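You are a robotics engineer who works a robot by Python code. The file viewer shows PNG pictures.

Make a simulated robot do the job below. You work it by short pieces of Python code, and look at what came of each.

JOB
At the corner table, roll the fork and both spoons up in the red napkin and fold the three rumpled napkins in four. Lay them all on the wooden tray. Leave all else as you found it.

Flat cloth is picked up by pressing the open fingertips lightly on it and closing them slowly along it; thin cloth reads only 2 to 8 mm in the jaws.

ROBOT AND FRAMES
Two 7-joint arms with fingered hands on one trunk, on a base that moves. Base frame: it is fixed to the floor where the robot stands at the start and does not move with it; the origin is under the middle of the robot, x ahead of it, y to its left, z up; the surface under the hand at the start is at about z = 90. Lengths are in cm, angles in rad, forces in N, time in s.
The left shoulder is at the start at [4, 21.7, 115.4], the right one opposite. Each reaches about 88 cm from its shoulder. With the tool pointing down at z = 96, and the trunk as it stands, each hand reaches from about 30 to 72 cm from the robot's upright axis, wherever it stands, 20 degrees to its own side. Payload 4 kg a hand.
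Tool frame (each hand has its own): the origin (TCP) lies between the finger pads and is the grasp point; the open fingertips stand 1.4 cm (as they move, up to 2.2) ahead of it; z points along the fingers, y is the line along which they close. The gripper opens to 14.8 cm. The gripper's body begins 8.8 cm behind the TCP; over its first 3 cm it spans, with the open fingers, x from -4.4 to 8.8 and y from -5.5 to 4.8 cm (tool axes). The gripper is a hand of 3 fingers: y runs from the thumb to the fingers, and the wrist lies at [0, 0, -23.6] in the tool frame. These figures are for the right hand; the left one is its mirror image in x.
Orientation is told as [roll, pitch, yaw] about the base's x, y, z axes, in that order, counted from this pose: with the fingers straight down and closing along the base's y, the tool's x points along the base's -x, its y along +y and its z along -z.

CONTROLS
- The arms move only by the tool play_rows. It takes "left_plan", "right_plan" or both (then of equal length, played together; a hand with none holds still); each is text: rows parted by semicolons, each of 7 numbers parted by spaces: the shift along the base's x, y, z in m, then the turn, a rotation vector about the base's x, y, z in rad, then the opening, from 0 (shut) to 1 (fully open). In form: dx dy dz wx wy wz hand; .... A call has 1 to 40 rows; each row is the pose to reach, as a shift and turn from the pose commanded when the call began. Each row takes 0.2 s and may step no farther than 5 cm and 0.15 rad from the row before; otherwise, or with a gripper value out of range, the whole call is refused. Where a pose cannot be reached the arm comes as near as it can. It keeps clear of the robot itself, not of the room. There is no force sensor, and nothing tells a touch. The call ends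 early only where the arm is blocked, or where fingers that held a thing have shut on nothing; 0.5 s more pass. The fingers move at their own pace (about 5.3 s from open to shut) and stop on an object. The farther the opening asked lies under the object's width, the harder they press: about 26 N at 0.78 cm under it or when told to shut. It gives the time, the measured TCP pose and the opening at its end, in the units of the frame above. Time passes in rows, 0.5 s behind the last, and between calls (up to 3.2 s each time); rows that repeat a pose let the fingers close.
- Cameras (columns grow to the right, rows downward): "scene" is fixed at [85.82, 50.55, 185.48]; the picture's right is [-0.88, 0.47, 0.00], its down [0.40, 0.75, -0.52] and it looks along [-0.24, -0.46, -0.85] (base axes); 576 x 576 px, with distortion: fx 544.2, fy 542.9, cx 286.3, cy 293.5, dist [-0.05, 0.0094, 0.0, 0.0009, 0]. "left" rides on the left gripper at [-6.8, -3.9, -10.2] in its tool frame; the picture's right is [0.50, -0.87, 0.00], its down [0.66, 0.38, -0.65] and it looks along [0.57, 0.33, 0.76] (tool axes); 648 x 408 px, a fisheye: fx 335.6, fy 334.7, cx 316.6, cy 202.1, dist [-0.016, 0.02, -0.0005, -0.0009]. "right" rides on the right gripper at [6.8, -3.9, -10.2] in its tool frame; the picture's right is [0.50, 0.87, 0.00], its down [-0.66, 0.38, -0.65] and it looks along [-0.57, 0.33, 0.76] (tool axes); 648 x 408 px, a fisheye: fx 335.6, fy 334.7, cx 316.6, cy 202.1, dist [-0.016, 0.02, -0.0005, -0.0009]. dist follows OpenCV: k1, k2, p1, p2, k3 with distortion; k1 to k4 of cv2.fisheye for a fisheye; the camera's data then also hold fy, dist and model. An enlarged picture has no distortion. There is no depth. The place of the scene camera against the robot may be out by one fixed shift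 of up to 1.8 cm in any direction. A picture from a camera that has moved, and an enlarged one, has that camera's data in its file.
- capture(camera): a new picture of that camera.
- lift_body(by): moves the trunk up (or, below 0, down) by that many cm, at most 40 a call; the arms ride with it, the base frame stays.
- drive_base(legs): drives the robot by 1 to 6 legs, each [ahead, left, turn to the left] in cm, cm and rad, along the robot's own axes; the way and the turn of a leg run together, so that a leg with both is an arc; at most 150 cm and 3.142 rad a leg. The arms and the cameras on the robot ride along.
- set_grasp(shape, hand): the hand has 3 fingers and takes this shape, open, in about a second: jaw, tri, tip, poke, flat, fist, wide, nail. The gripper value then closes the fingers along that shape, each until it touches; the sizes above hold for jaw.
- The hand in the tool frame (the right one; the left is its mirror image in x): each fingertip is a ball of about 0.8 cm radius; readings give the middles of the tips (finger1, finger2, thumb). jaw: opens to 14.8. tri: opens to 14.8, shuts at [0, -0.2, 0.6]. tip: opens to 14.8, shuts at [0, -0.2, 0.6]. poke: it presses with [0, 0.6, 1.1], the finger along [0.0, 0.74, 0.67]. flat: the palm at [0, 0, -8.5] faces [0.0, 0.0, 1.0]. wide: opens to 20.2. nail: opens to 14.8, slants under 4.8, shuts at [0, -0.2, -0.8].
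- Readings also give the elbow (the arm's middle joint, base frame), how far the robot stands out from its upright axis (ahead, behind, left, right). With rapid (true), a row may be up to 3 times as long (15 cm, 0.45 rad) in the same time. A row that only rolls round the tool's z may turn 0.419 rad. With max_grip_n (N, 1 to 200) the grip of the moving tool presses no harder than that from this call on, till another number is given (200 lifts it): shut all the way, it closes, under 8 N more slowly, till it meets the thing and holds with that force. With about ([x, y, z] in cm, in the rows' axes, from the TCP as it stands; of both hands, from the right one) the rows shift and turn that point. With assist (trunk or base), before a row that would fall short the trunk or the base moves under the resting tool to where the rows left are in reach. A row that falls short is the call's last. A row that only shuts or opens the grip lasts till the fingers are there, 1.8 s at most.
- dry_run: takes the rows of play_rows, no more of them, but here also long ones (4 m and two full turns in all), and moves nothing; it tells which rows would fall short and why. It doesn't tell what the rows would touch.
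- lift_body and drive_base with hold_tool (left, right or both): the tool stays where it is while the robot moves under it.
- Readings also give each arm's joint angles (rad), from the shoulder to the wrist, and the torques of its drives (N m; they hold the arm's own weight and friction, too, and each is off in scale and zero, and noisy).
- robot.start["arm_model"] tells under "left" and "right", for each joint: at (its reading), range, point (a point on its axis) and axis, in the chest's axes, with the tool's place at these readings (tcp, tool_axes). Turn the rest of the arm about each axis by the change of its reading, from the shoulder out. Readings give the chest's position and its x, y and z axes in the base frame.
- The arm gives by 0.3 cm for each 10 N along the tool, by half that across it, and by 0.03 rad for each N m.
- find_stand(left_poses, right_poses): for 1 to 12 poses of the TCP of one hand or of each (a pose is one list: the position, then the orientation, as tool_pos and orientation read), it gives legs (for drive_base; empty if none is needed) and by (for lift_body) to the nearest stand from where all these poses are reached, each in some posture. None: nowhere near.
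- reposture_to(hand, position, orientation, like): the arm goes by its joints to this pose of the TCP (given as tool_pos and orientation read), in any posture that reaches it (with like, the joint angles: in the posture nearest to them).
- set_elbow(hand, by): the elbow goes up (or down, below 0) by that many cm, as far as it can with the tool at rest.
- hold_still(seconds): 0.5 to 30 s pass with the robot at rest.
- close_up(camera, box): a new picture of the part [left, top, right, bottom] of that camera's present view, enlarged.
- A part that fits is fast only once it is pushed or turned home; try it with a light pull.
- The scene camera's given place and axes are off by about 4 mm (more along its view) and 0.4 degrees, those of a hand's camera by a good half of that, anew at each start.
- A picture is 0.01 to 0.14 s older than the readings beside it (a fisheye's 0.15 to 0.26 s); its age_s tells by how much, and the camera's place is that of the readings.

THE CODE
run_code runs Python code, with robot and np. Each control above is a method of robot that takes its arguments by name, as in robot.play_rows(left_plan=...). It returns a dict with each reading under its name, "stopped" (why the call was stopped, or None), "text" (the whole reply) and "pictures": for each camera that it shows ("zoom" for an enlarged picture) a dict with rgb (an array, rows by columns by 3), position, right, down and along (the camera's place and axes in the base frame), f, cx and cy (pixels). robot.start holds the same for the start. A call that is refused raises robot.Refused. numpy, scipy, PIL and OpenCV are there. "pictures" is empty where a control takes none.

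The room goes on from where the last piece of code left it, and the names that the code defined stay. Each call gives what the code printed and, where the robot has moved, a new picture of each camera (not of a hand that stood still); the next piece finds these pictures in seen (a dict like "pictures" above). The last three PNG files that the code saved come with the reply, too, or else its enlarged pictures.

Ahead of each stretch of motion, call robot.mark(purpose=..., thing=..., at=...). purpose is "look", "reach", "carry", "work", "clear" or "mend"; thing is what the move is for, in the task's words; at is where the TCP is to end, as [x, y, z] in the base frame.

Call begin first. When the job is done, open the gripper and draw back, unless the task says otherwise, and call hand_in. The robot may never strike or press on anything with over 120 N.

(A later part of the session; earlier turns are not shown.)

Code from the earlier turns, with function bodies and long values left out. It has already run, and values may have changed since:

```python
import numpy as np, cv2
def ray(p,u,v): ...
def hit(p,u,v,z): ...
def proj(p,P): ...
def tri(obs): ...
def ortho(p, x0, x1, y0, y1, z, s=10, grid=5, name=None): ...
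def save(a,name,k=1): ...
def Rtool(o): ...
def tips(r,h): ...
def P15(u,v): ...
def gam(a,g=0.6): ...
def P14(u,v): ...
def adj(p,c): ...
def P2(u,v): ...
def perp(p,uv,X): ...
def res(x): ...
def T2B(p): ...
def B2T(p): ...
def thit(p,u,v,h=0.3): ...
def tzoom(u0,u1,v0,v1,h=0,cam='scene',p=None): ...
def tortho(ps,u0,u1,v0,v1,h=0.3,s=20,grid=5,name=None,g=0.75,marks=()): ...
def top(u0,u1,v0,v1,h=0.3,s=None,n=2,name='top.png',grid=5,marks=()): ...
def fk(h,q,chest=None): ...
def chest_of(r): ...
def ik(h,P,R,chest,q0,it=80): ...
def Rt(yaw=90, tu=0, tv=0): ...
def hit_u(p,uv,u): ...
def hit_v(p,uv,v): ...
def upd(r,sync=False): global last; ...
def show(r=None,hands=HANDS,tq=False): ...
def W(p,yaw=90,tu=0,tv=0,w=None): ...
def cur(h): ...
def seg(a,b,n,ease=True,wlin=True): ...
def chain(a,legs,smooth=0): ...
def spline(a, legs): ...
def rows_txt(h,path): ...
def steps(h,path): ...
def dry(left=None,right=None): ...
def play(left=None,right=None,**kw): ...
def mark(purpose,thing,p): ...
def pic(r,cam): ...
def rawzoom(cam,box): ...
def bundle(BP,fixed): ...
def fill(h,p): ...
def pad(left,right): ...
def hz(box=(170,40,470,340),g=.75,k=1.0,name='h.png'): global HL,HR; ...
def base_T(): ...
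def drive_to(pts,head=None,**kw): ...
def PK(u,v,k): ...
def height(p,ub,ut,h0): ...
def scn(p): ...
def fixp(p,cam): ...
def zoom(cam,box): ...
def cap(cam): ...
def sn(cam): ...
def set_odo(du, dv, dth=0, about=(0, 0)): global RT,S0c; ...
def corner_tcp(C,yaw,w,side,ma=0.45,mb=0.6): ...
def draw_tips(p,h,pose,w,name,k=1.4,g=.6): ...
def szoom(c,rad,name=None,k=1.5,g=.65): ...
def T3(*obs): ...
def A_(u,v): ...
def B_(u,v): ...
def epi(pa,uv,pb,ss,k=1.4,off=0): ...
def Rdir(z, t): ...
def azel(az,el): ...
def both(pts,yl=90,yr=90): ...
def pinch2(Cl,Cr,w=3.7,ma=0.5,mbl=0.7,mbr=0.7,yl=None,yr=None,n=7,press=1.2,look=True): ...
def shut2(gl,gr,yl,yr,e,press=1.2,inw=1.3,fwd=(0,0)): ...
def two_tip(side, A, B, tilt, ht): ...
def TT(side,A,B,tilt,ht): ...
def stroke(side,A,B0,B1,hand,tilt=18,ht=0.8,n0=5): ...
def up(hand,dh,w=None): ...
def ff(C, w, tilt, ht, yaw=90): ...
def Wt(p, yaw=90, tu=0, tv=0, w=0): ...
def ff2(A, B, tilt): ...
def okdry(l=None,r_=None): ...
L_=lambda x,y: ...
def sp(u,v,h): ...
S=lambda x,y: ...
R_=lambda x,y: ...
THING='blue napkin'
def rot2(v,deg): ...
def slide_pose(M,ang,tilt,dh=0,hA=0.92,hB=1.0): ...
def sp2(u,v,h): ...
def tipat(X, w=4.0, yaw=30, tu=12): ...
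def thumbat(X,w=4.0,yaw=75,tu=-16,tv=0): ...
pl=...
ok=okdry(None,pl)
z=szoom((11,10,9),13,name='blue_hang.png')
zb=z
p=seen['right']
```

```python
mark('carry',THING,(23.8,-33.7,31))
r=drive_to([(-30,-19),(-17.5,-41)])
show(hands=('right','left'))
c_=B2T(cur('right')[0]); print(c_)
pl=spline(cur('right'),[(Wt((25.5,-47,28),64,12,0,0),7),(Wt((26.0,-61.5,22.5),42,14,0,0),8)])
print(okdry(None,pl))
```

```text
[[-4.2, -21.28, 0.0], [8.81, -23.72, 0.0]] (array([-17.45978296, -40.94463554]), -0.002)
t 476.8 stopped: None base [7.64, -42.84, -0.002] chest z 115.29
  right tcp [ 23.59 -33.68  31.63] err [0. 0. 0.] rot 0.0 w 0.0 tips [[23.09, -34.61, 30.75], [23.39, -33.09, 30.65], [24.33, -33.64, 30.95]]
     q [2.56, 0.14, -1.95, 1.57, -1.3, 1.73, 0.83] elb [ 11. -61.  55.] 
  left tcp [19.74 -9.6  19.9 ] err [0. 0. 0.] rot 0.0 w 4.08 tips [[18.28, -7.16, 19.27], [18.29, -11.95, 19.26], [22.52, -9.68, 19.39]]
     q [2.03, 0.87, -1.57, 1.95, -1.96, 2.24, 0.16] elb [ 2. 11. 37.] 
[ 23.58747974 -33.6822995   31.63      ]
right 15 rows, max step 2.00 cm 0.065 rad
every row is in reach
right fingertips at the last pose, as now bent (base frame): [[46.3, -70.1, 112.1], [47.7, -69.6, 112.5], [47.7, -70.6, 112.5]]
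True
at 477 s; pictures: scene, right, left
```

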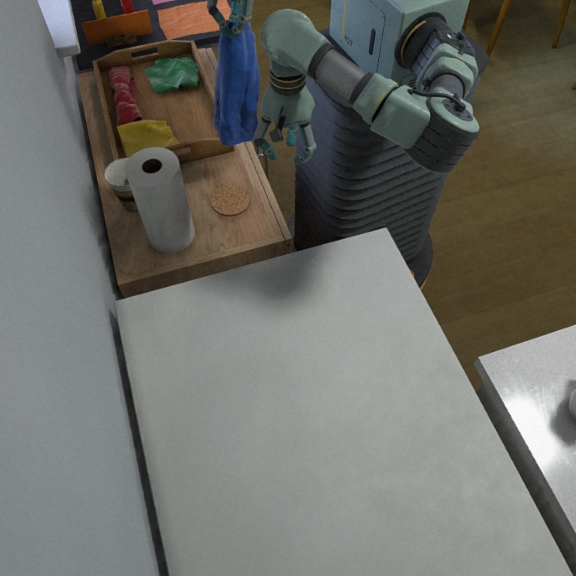

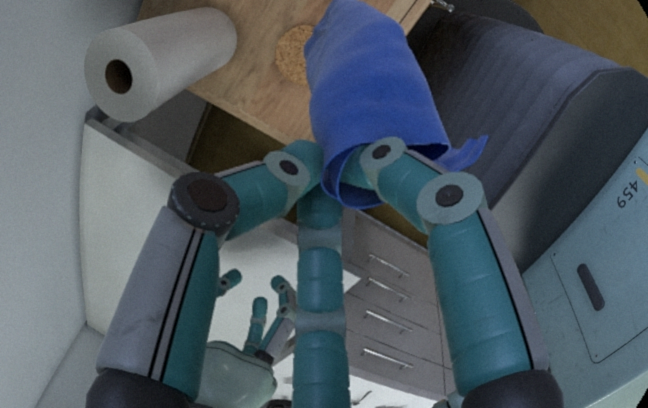

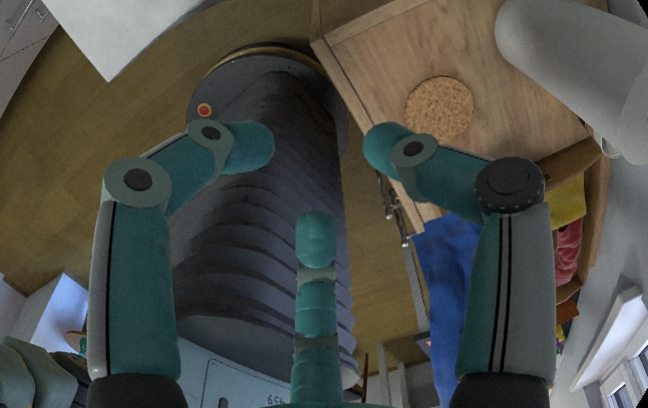

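```python
pl=spline(cur('right'),[(Wt((25.0,-47,28),64,12,0,0),7),(Wt((26.0,-61.5,21.5),42,14,0,0),8)])
if okdry(None,pl):
    mark('carry',THING,(26,-61.5,21.5))
    r=play(right=pl,max_grip_n=7)
    show(hands=('right',))
    zb=szoom((28,-61,0),17,name='blue_hang2.png')
    save(gam(seen['right']['rgb'],.65) if False else gam(r['pictures']['right']['rgb'],.65),'blue_hand.png',1.5)
```

```text
right 15 rows, max step 2.03 cm 0.065 rad
every row is in reach
right fingertips at the last pose, as now bent (base frame): [[46.3, -70.1, 111.1], [47.7, -69.6, 111.5], [47.7, -70.6, 111.5]]
t 482.6 stopped: None base [7.64, -42.84, -0.002] chest z 115.38
  right tcp [ 25.88 -61.75  22.01] err [ 0.02 -0.25 -0.07] rot 0.005 w 0.0 tips [[24.98, -61.9, 20.99], [26.29, -61.09, 21.15], [26.49, -62.17, 21.34]]
     q [2.58, 0.94, -2.13, 2.18, -1.72, 1.74, 1.54] elb [  8. -87.  45.] 
Traceback (most recent call last):
  File "code177", line 7, in <module>
    save(gam(seen['right']['rgb'],.65) if False else gam(r['pictures']['right']['rgb'],.65),'blue_hand.png',1.5)
                                                         ~~~~~~~~~~~~~^^^^^^^^^
KeyError: 'right'
at 483 s; pictures: scene, right, blue_hang2.png
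```

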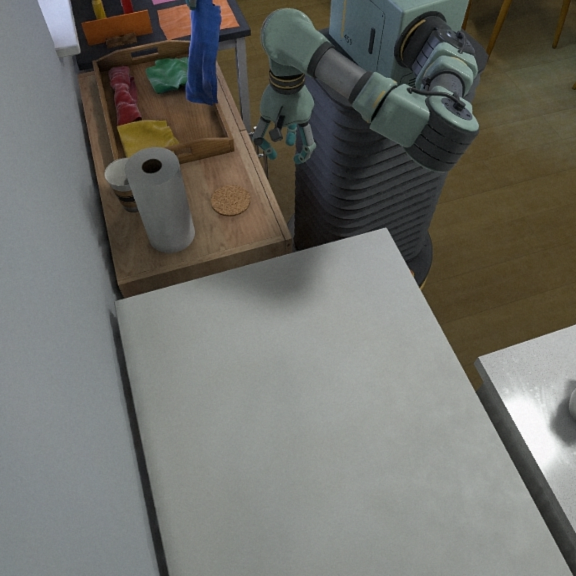

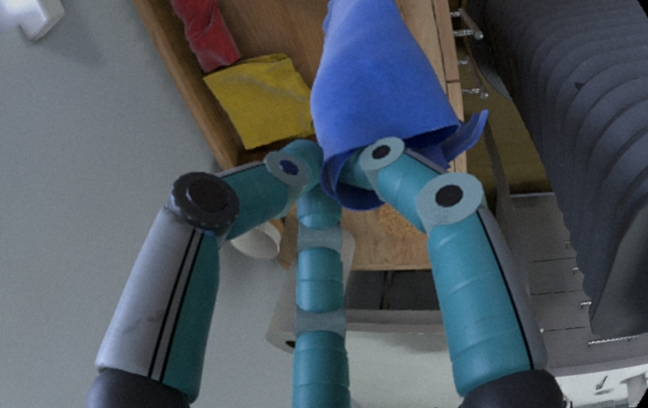

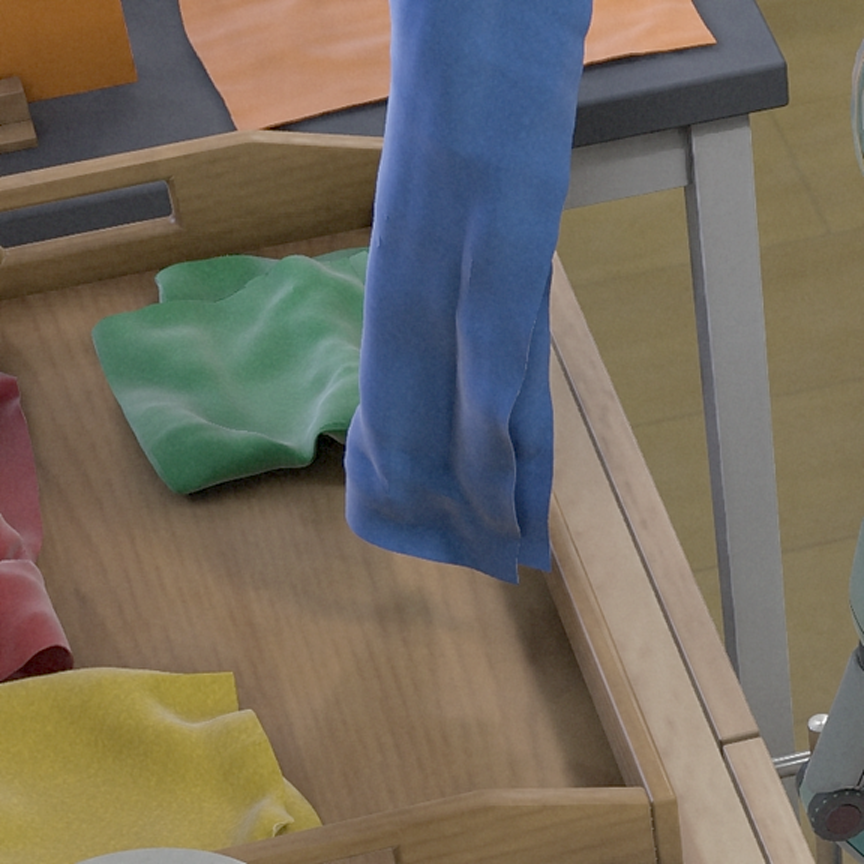

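```python
for hh_ in (-6,-5,-4):
    print(hh_,[np.round(thit(zb,*PK(x,y,1.5),hh_),1).tolist() for x,y in [(346,470),(350,525),(400,552),(470,567),(517,582),(549,570)]])
L=cap('left'); 
print(proj(L,T2B((27,-60,-5))))
save(gam(L['rgb'],.65),'l.png',1.5)
Rr=cap('right'); print(proj(Rr,T2B((27,-60,-5))))
save(gam(Rr['rgb'],.65),'r.png',1.5)
```

```text
-6 [[31.2, -67.9, -6.0], [31.8, -64.3, -6.0], [30.2, -62.0, -6.0], [27.6, -60.1, -6.0], [26.0, -58.6, -6.0], [24.5, -58.9, -6.0]]
-5 [[31.3, -66.6, -5.0], [31.9, -63.1, -5.0], [30.3, -60.7, -5.0], [27.8, -58.9, -5.0], [26.2, -57.4, -5.0], [24.7, -57.7, -5.0]]
-4 [[31.5, -65.3, -4.0], [32.1, -61.8, -4.0], [30.5, -59.5, -4.0], [28.0, -57.7, -4.0], [26.4, -56.2, -4.0], [24.9, -56.5, -4.0]]
[[481.95588031 270.76074749]]
[[371.32281934  36.37043438]]
at 485 s; pictures: l.png, r.png
```

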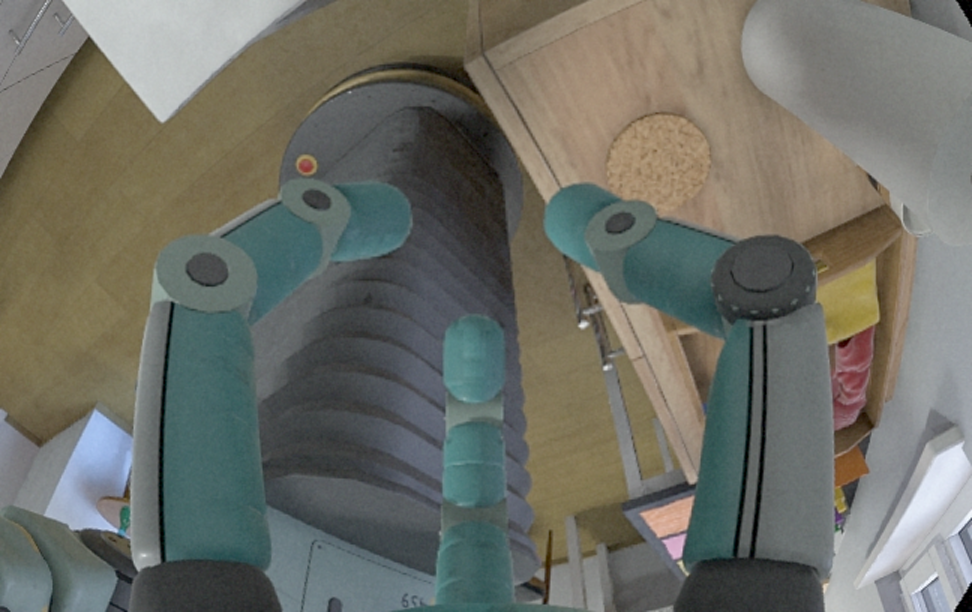

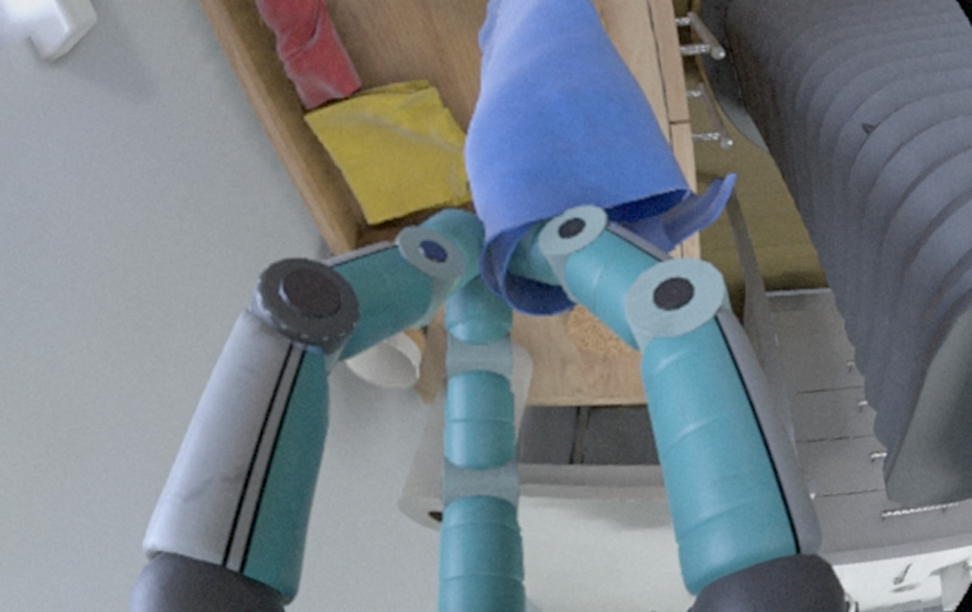

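```python
pl=spline(cur('right'),[(Wt((19.5,-61.0,21.3),41,5,0,0),4),(Wt((17.3,-60.8,19.3),40,2,0,0),3),(Wt((18.5,-60.8,17.3),40,3,0,0),3),(Wt((24.5,-60.8,15.6),40,9,0,0),4),(Wt((30.5,-60.8,14.2),40,15,0,0),4)])
print(okdry(None,pl))
```

```text
right 18 rows, max step 2.01 cm 0.040 rad
every row is in reach
right fingertips at the last pose, as now bent (base frame): [[50.9, -70.1, 103.8], [52.3, -69.6, 104.2], [52.2, -70.7, 104.2]]
True
at 485 s; pictures: scene
```

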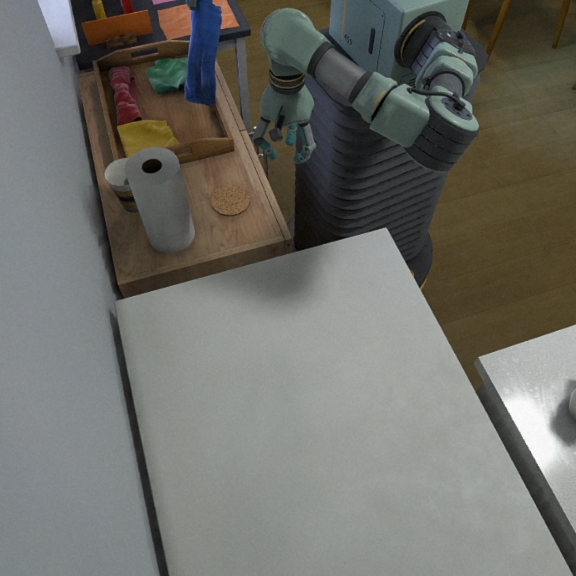

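```python
mark('carry',THING,(30.5,-60.8,14.2))
r=play(right=pl,max_grip_n=7)
show(hands=('right',))
zb=szoom((28,-61,0),17,name='blue_hang2.png')
```

```text
t 489.5 stopped: None base [7.64, -42.84, -0.002] chest z 115.37
  right tcp [ 30.4  -60.87  14.76] err [ 0.05 -0.07 -0.02] rot 0.003 w 0.0 tips [[29.52, -60.98, 13.71], [30.85, -60.22, 13.92], [31.01, -61.31, 14.1]]
     q [2.38, 0.92, -2.18, 2.17, -1.86, 1.55, 1.7] elb [ 12. -86.  42.]
at 490 s; pictures: scene, right, blue_hang2.png
```

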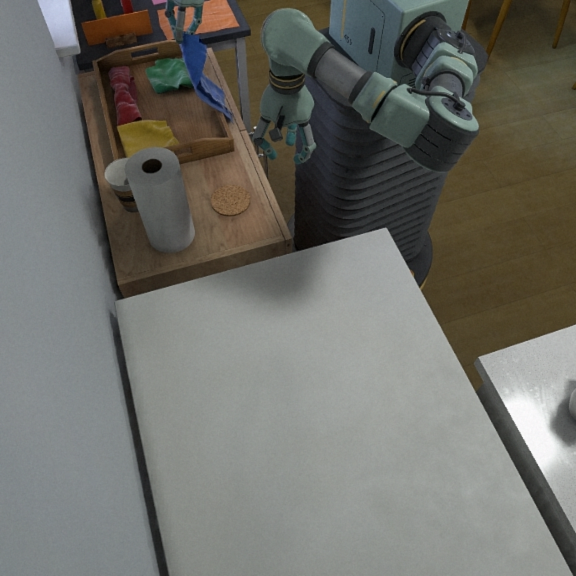

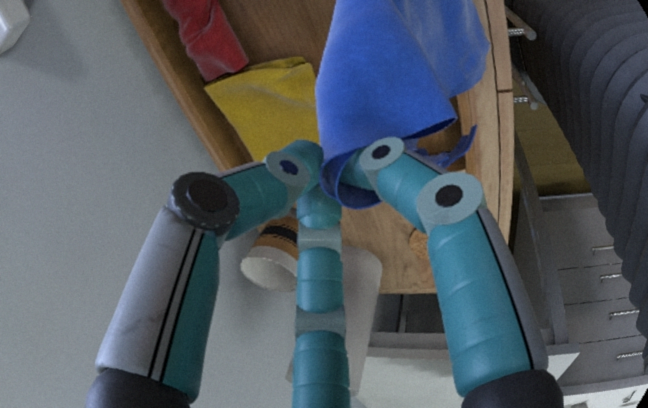

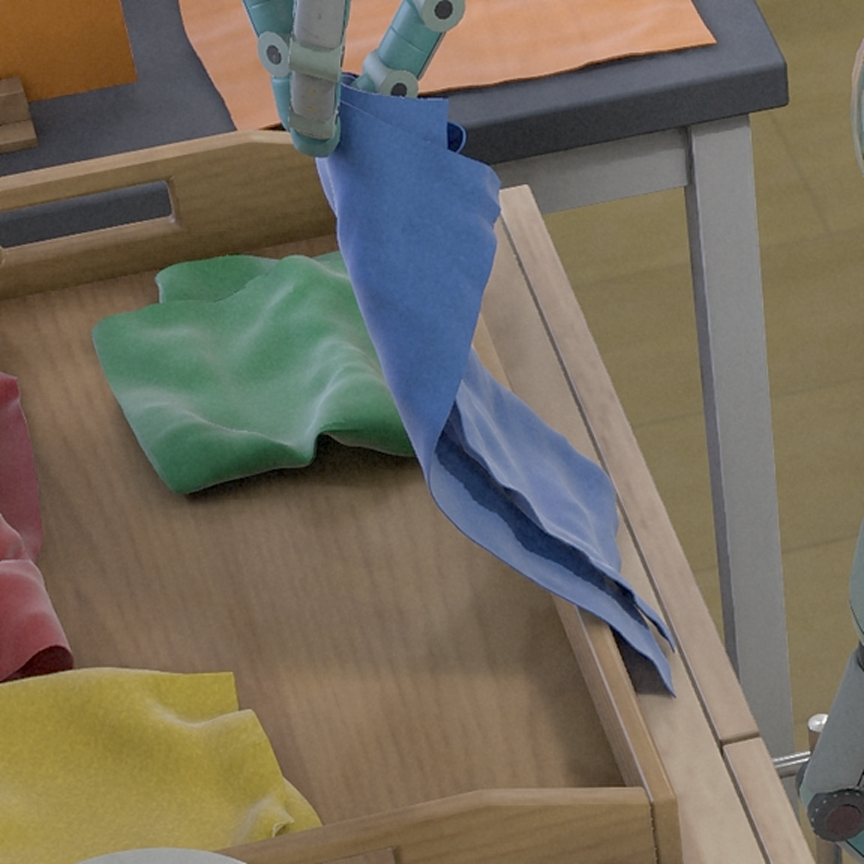

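```python
for hh_ in (-7,-6,-5):
    print(hh_,[np.round(thit(zb,*PK(x,y,1.5),hh_),1).tolist() for x,y in [(675,697),(675,650),(620,560),(612,480),(590,612)]])
pl=spline(cur('right'),[(Wt((34.5,-60.6,13.6),41,18,0,0),5)])
if okdry(None,pl):
    mark('carry',THING,(34.5,-60.6,13.6))
    r=play(right=pl,max_grip_n=7)
    show(hands=('right',))
    zb=szoom((30,-61,0),17,name='blue_hang2.png')
```

```text
-7 [[21.3, -50.9, -7.0], [20.6, -53.6, -7.0], [21.3, -59.8, -7.0], [20.3, -64.9, -7.0], [23.3, -57.0, -7.0]]
-6 [[21.6, -49.7, -6.0], [20.8, -52.5, -6.0], [21.5, -58.6, -6.0], [20.5, -63.6, -6.0], [23.6, -55.8, -6.0]]
-5 [[21.8, -48.6, -5.0], [21.1, -51.3, -5.0], [21.8, -57.3, -5.0], [20.8, -62.4, -5.0], [23.8, -54.6, -5.0]]
right 5 rows, max step 0.80 cm 0.011 rad
every row is in reach
right fingertips at the last pose, as now bent (base frame): [[54.9, -70.6, 103.2], [56.2, -70.0, 103.6], [56.2, -71.1, 103.6]]
t 491.1 stopped: None base [7.64, -42.84, -0.002] chest z 115.37
  right tcp [ 34.37 -60.65  14.18] err [ 0.06 -0.05  0.01] rot 0.002 w 0.0 tips [[33.55, -60.77, 13.09], [34.86, -59.99, 13.36], [35.03, -61.08, 13.55]]
     q [2.32, 0.89, -2.18, 2.08, -1.91, 1.49, 1.66] elb [ 13. -85.  41.]
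at 492 s; pictures: scene, right, blue_hang2.png
```

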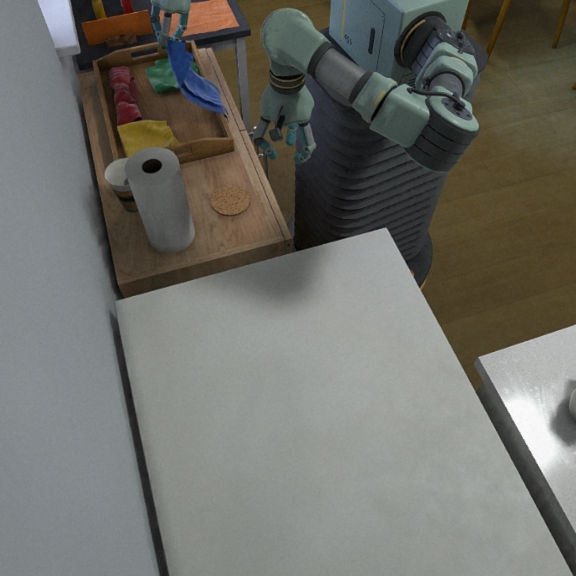

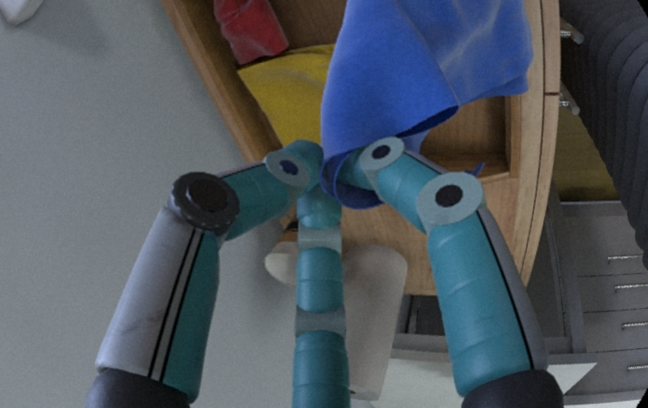

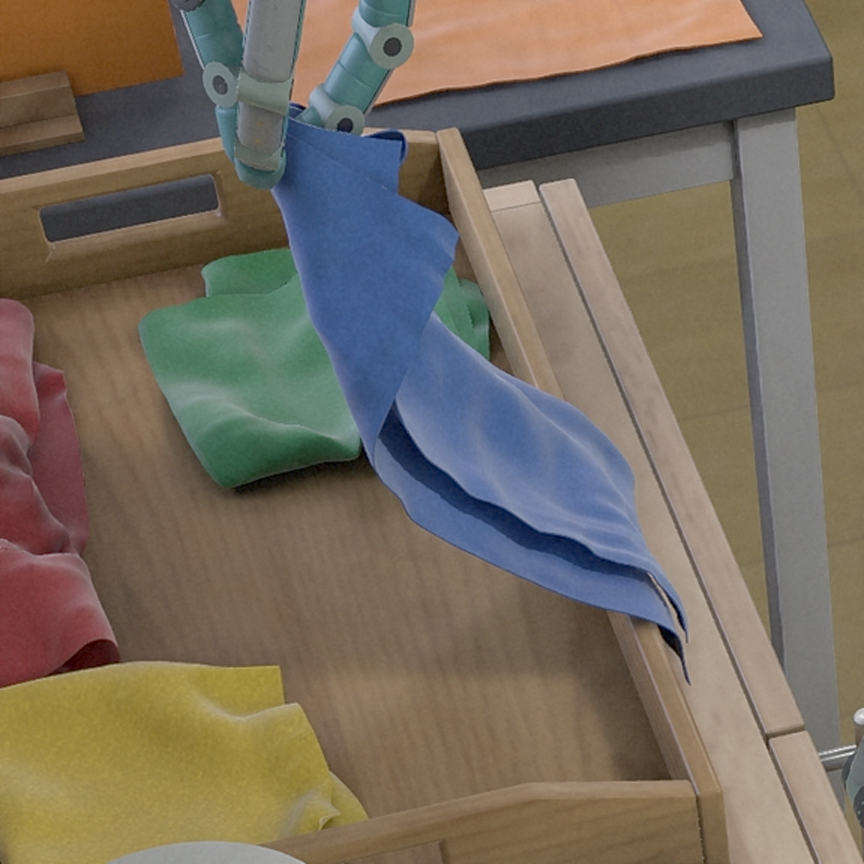

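```python
pl=spline(cur('right'),[(Wt((35.6,-60.8,9.5),42,21,0,0),4),(Wt((37.0,-61.0,6.3),42,23,0,0),4),(Wt((39.6,-61.2,5.0),42,24,0,0),4)])
if okdry(None,pl):
    mark('work',THING,(39.6,-61.2,5.0))
    r=play(right=pl,max_grip_n=7)
    show(hands=('right',))
    zb=szoom((32,-61,-3),16,name='blue_hang2.png')
```

```text
right 12 rows, max step 1.14 cm 0.014 rad
every row is in reach
right fingertips at the last pose, as now bent (base frame): [[59.9, -72.0, 94.5], [61.2, -71.4, 95.0], [61.1, -72.5, 95.1]]
t 494.4 stopped: None base [7.64, -42.84, -0.002] chest z 115.29
  right tcp [ 39.4  -61.23   5.55] err [ 0.04 -0.03  0.  ] rot 0.005 w 0.0 tips [[38.69, -61.37, 4.38], [39.96, -60.56, 4.78], [40.12, -61.65, 5.0]]
     q [2.06, 0.9, -2.17, 2.03, -2.19, 1.32, 1.8] elb [ 16. -85.  35.]
at 495 s; pictures: scene, right, blue_hang2.png
```

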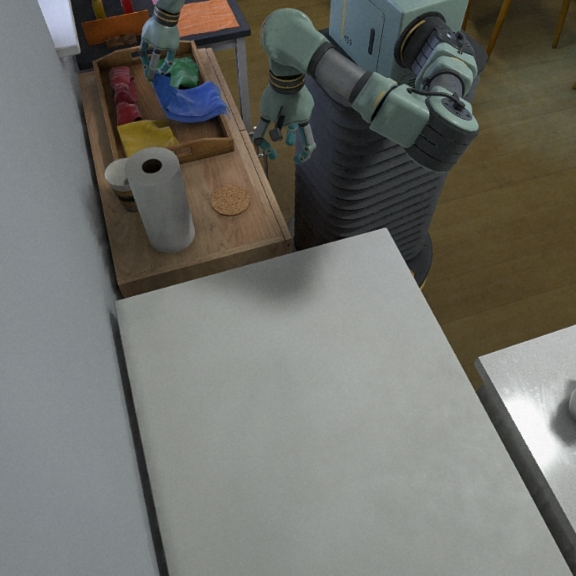

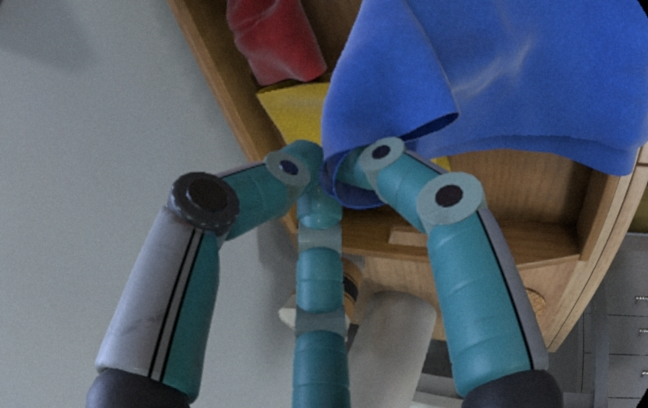

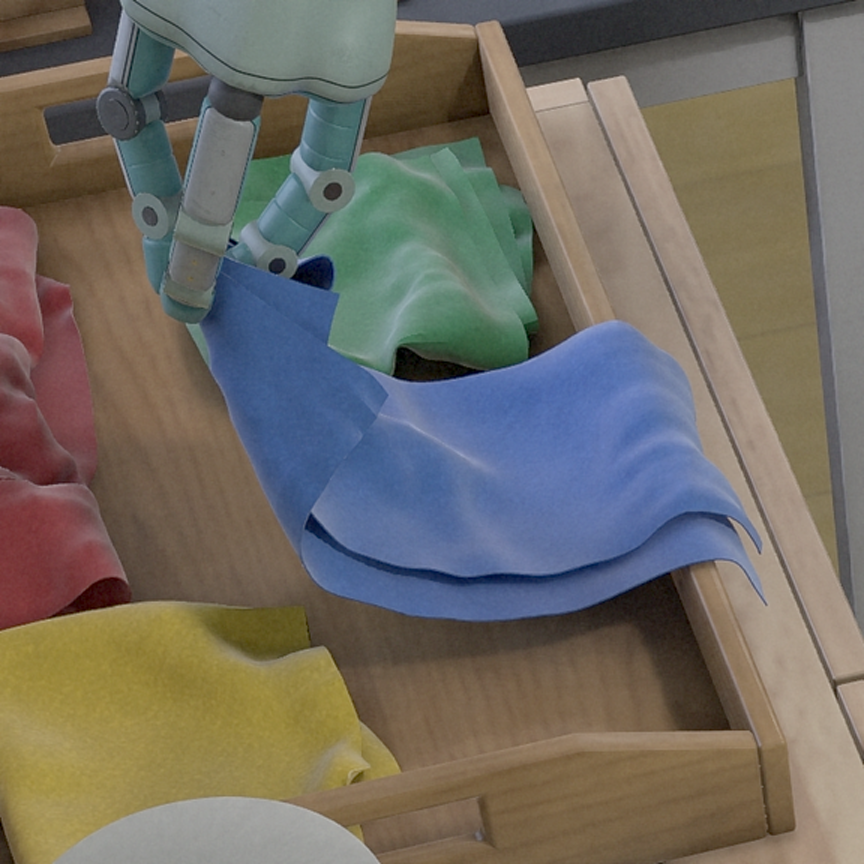

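```python
pl=spline(cur('right'),[(Wt((44.0,-61.8,4.2),42,26,0,0),6)])
if okdry(None,pl):
    mark('work',THING,(44,-61.8,4.2))
    r=play(right=pl,max_grip_n=7)
    show(hands=('right',))
    zb=szoom((34,-61,-3),16,name='blue_hang2.png')
```

```text
right 6 rows, max step 0.75 cm 0.006 rad
every row is in reach
right fingertips at the last pose, as now bent (base frame): [[64.1, -73.3, 93.6], [65.4, -72.7, 94.2], [65.4, -73.8, 94.3]]
t 496.6 stopped: None base [7.64, -42.84, -0.002] chest z 115.29
  right tcp [ 43.76 -61.84   4.74] err [ 0.02 -0.04  0.  ] rot 0.004 w 0.0 tips [[43.09, -61.98, 3.55], [44.34, -61.17, 3.99], [44.5, -62.26, 4.21]]
     q [1.99, 0.87, -2.15, 1.88, -2.18, 1.26, 1.73] elb [ 17. -84.  34.]
at 497 s; pictures: scene, right, blue_hang2.png
```

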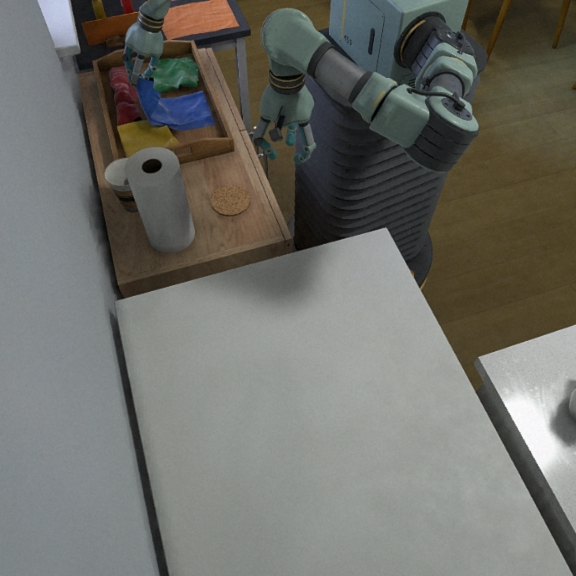

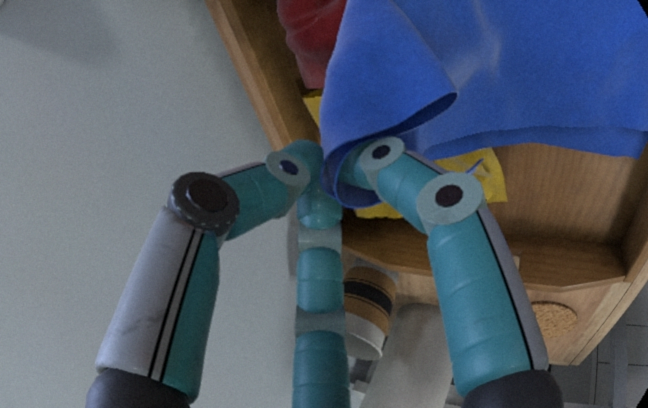

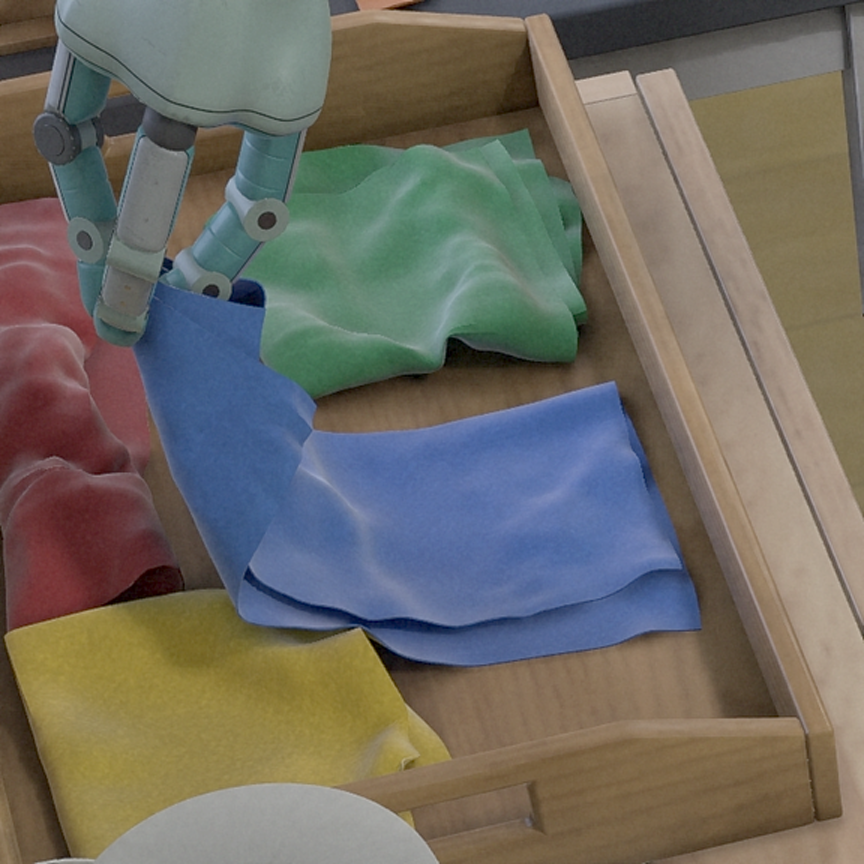

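```python
for hh_ in (-8.8,-8.2):
    print(hh_,[np.round(thit(zb,*PK(x,y,1.5),hh_),1).tolist() for x,y in [(700,629),(682,569),(614,382),(470,666),(440,626),(400,430),(245,620)]])
top(18,58,-80,-42,-8.5,n=3,grid=2,name='tray_top.png')
Rr=cap('right'); save(gam(Rr['rgb'],.7),'r.png',1.5)
```

```text
-8.8 [[25.9, -54.1, -8.8], [25.7, -57.7, -8.8], [25.6, -69.5, -8.8], [34.9, -54.9, -8.8], [35.5, -57.5, -8.8], [34.5, -69.3, -8.8], [42.7, -60.2, -8.8]]
-8.2 [[26.0, -53.4, -8.2], [25.9, -56.9, -8.2], [25.7, -68.7, -8.2], [34.9, -54.2, -8.2], [35.6, -56.8, -8.2], [34.6, -68.5, -8.2], [42.7, -59.5, -8.2]]
at 498 s; pictures: tray_top.png, r.png
```

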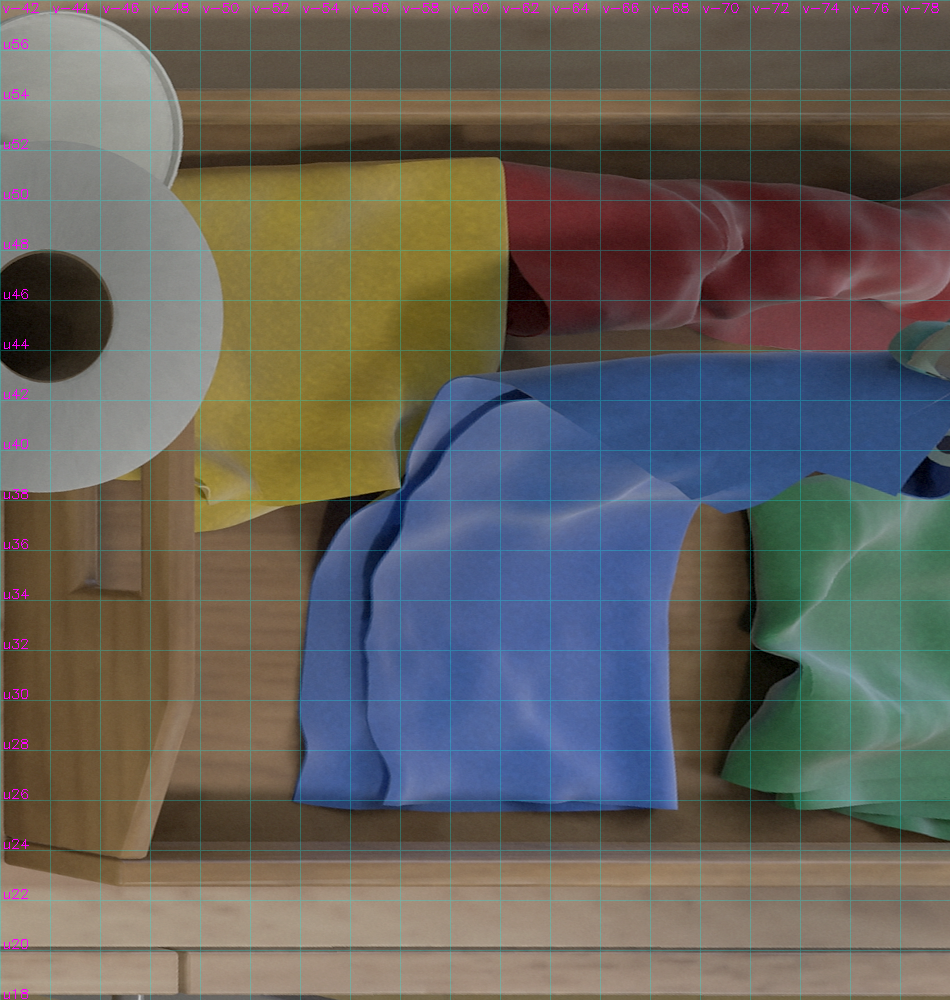

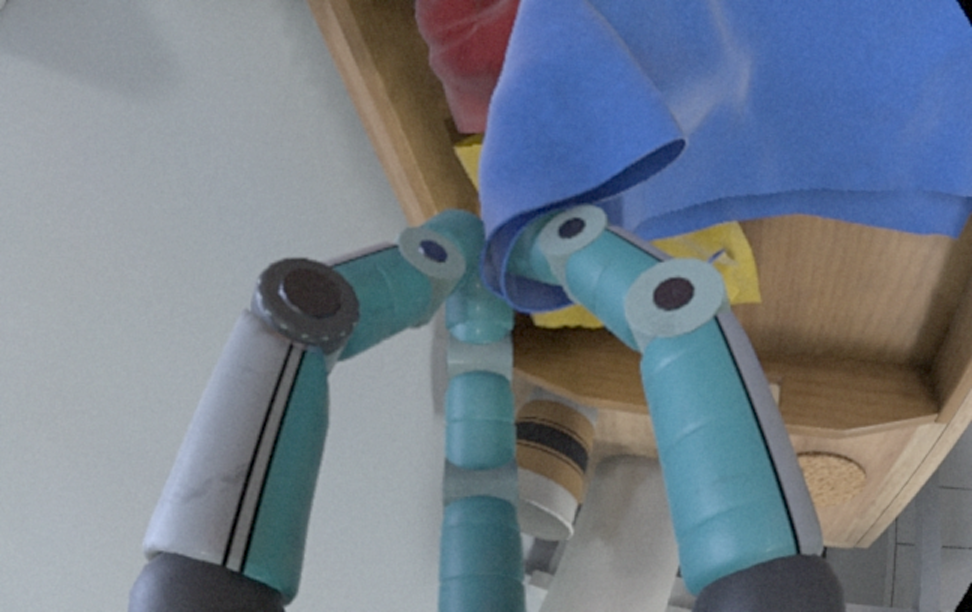

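```python
pl=spline(cur('right'),[(Wt((39.7,-62.0,4.4),42,23,0,0),4),(Wt((35.2,-62.0,2.8),41,19,0,0),4),(Wt((31.2,-62.0,0.4),40,14,0,0),4)])
if okdry(None,pl):
    mark('work',THING,(31.2,-62,0.4))
    r=play(right=pl,max_grip_n=7)
    show(hands=('right',))
    zb=szoom((32,-61,-4),14,name='blue_hang2.png')
```

```text
right 12 rows, max step 1.24 cm 0.022 rad
every row is in reach
right fingertips at the last pose, as now bent (base frame): [[51.4, -71.4, 90.0], [52.8, -70.9, 90.4], [52.7, -72.0, 90.4]]
t 500.8 stopped: None base [7.64, -42.84, -0.002] chest z 115.26
  right tcp [ 31.08 -62.09   0.99] err [ 0.02 -0.09  0.01] rot 0.007 w 0.0 tips [[30.18, -62.19, -0.04], [31.52, -61.43, 0.14], [31.68, -62.53, 0.31]]
     q [2.01, 0.97, -2.19, 2.2, -2.17, 1.39, 1.88] elb [ 15. -87.  33.]
at 501 s; pictures: scene, right, blue_hang2.png
```

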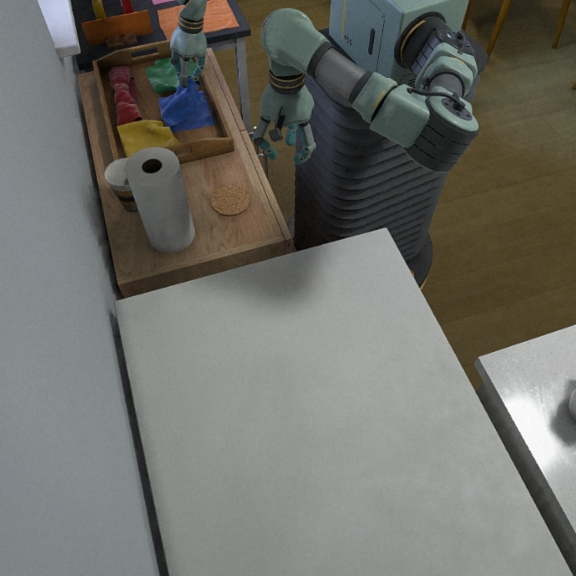

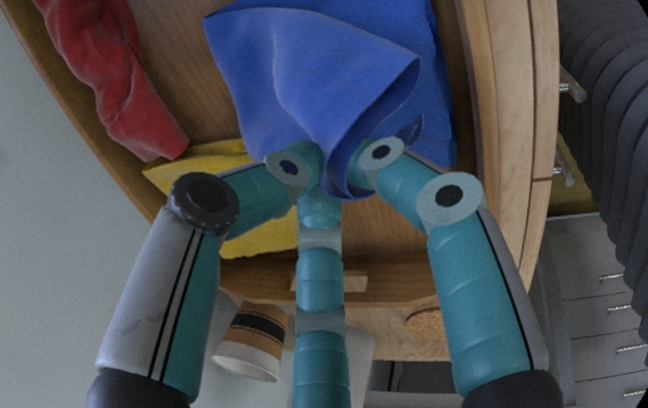

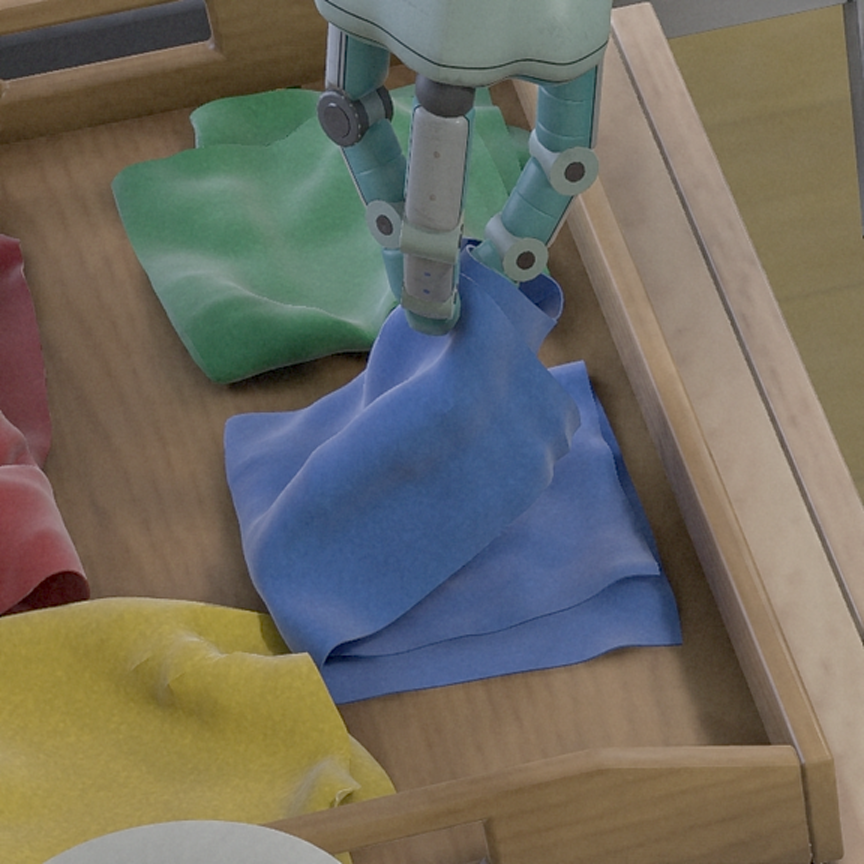

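```python
pl=spline(cur('right'),[(Wt((27.8,-62.0,-2.6),40,9,0,0),5)])
if okdry(None,pl):
    mark('work',THING,(27.8,-62,-2.6))
    r=play(right=pl,max_grip_n=7)
    show(hands=('right',))
    zb=szoom((31,-61,-5),12,name='blue_hang2.png')
    Rr=cap('right'); save(gam(Rr['rgb'],.7),'r.png',1.5)
```

```text
right 5 rows, max step 0.90 cm 0.017 rad
every row is in reach
right fingertips at the last pose, as now bent (base frame): [[48.0, -70.9, 87.1], [49.4, -70.4, 87.3], [49.3, -71.4, 87.4]]
t 502.5 stopped: None base [7.64, -42.84, -0.002] chest z 115.26
  right tcp [ 27.77 -62.08  -1.98] err [ 0.06 -0.08  0.03] rot 0.002 w 0.0 tips [[26.78, -62.18, -2.93], [28.13, -61.42, -2.86], [28.31, -62.52, -2.7]]
     q [1.94, 0.98, -2.2, 2.25, -2.17, 1.38, 1.91] elb [ 15. -87.  32.]
at 503 s; pictures: scene, right, blue_hang2.png, r.png
```

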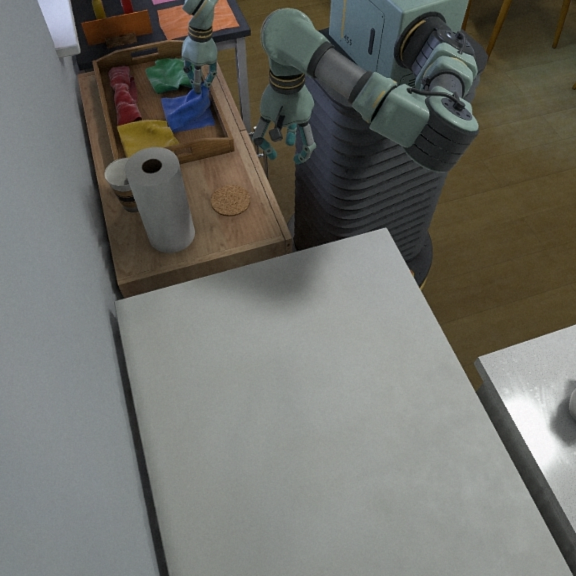

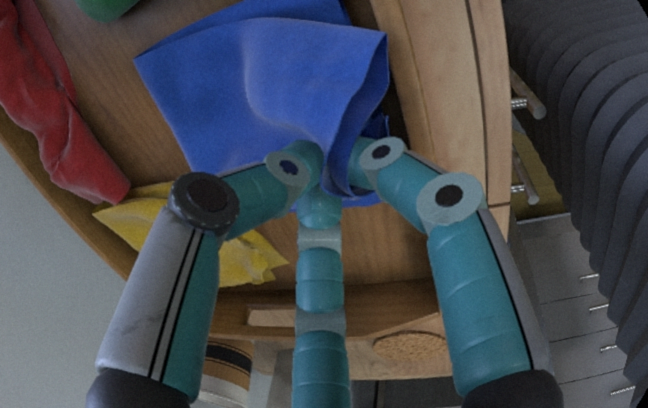

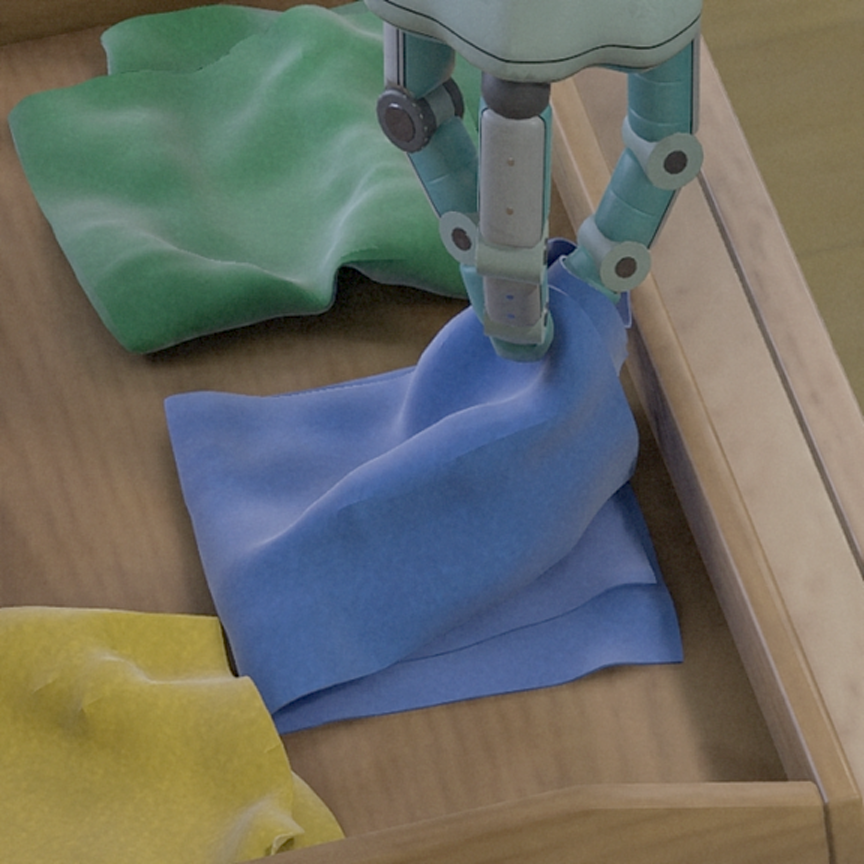

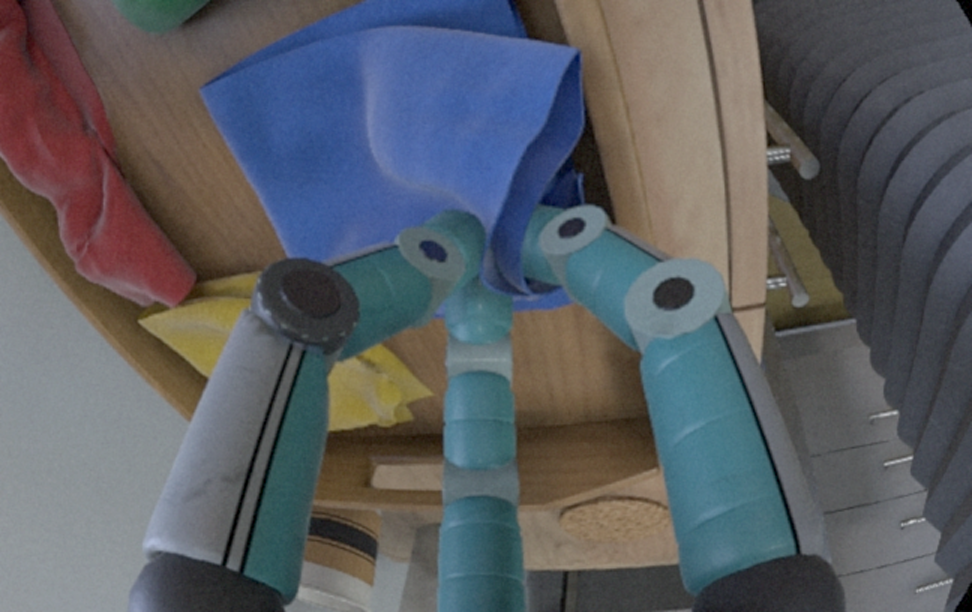

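```python
zr=zoom('right',[290,40,450,200+20]); save(gam(zr['rgb'],.5),'rz.png',1.5)
zs=szoom((27,-59,-5),6,name='sz.png',g=.55)
L=cap('left'); print(proj(L,T2B((27,-59,-5))))
```

```text
[[481.20117083 268.11463181]]
at 503 s; pictures: rz.png, sz.png
```

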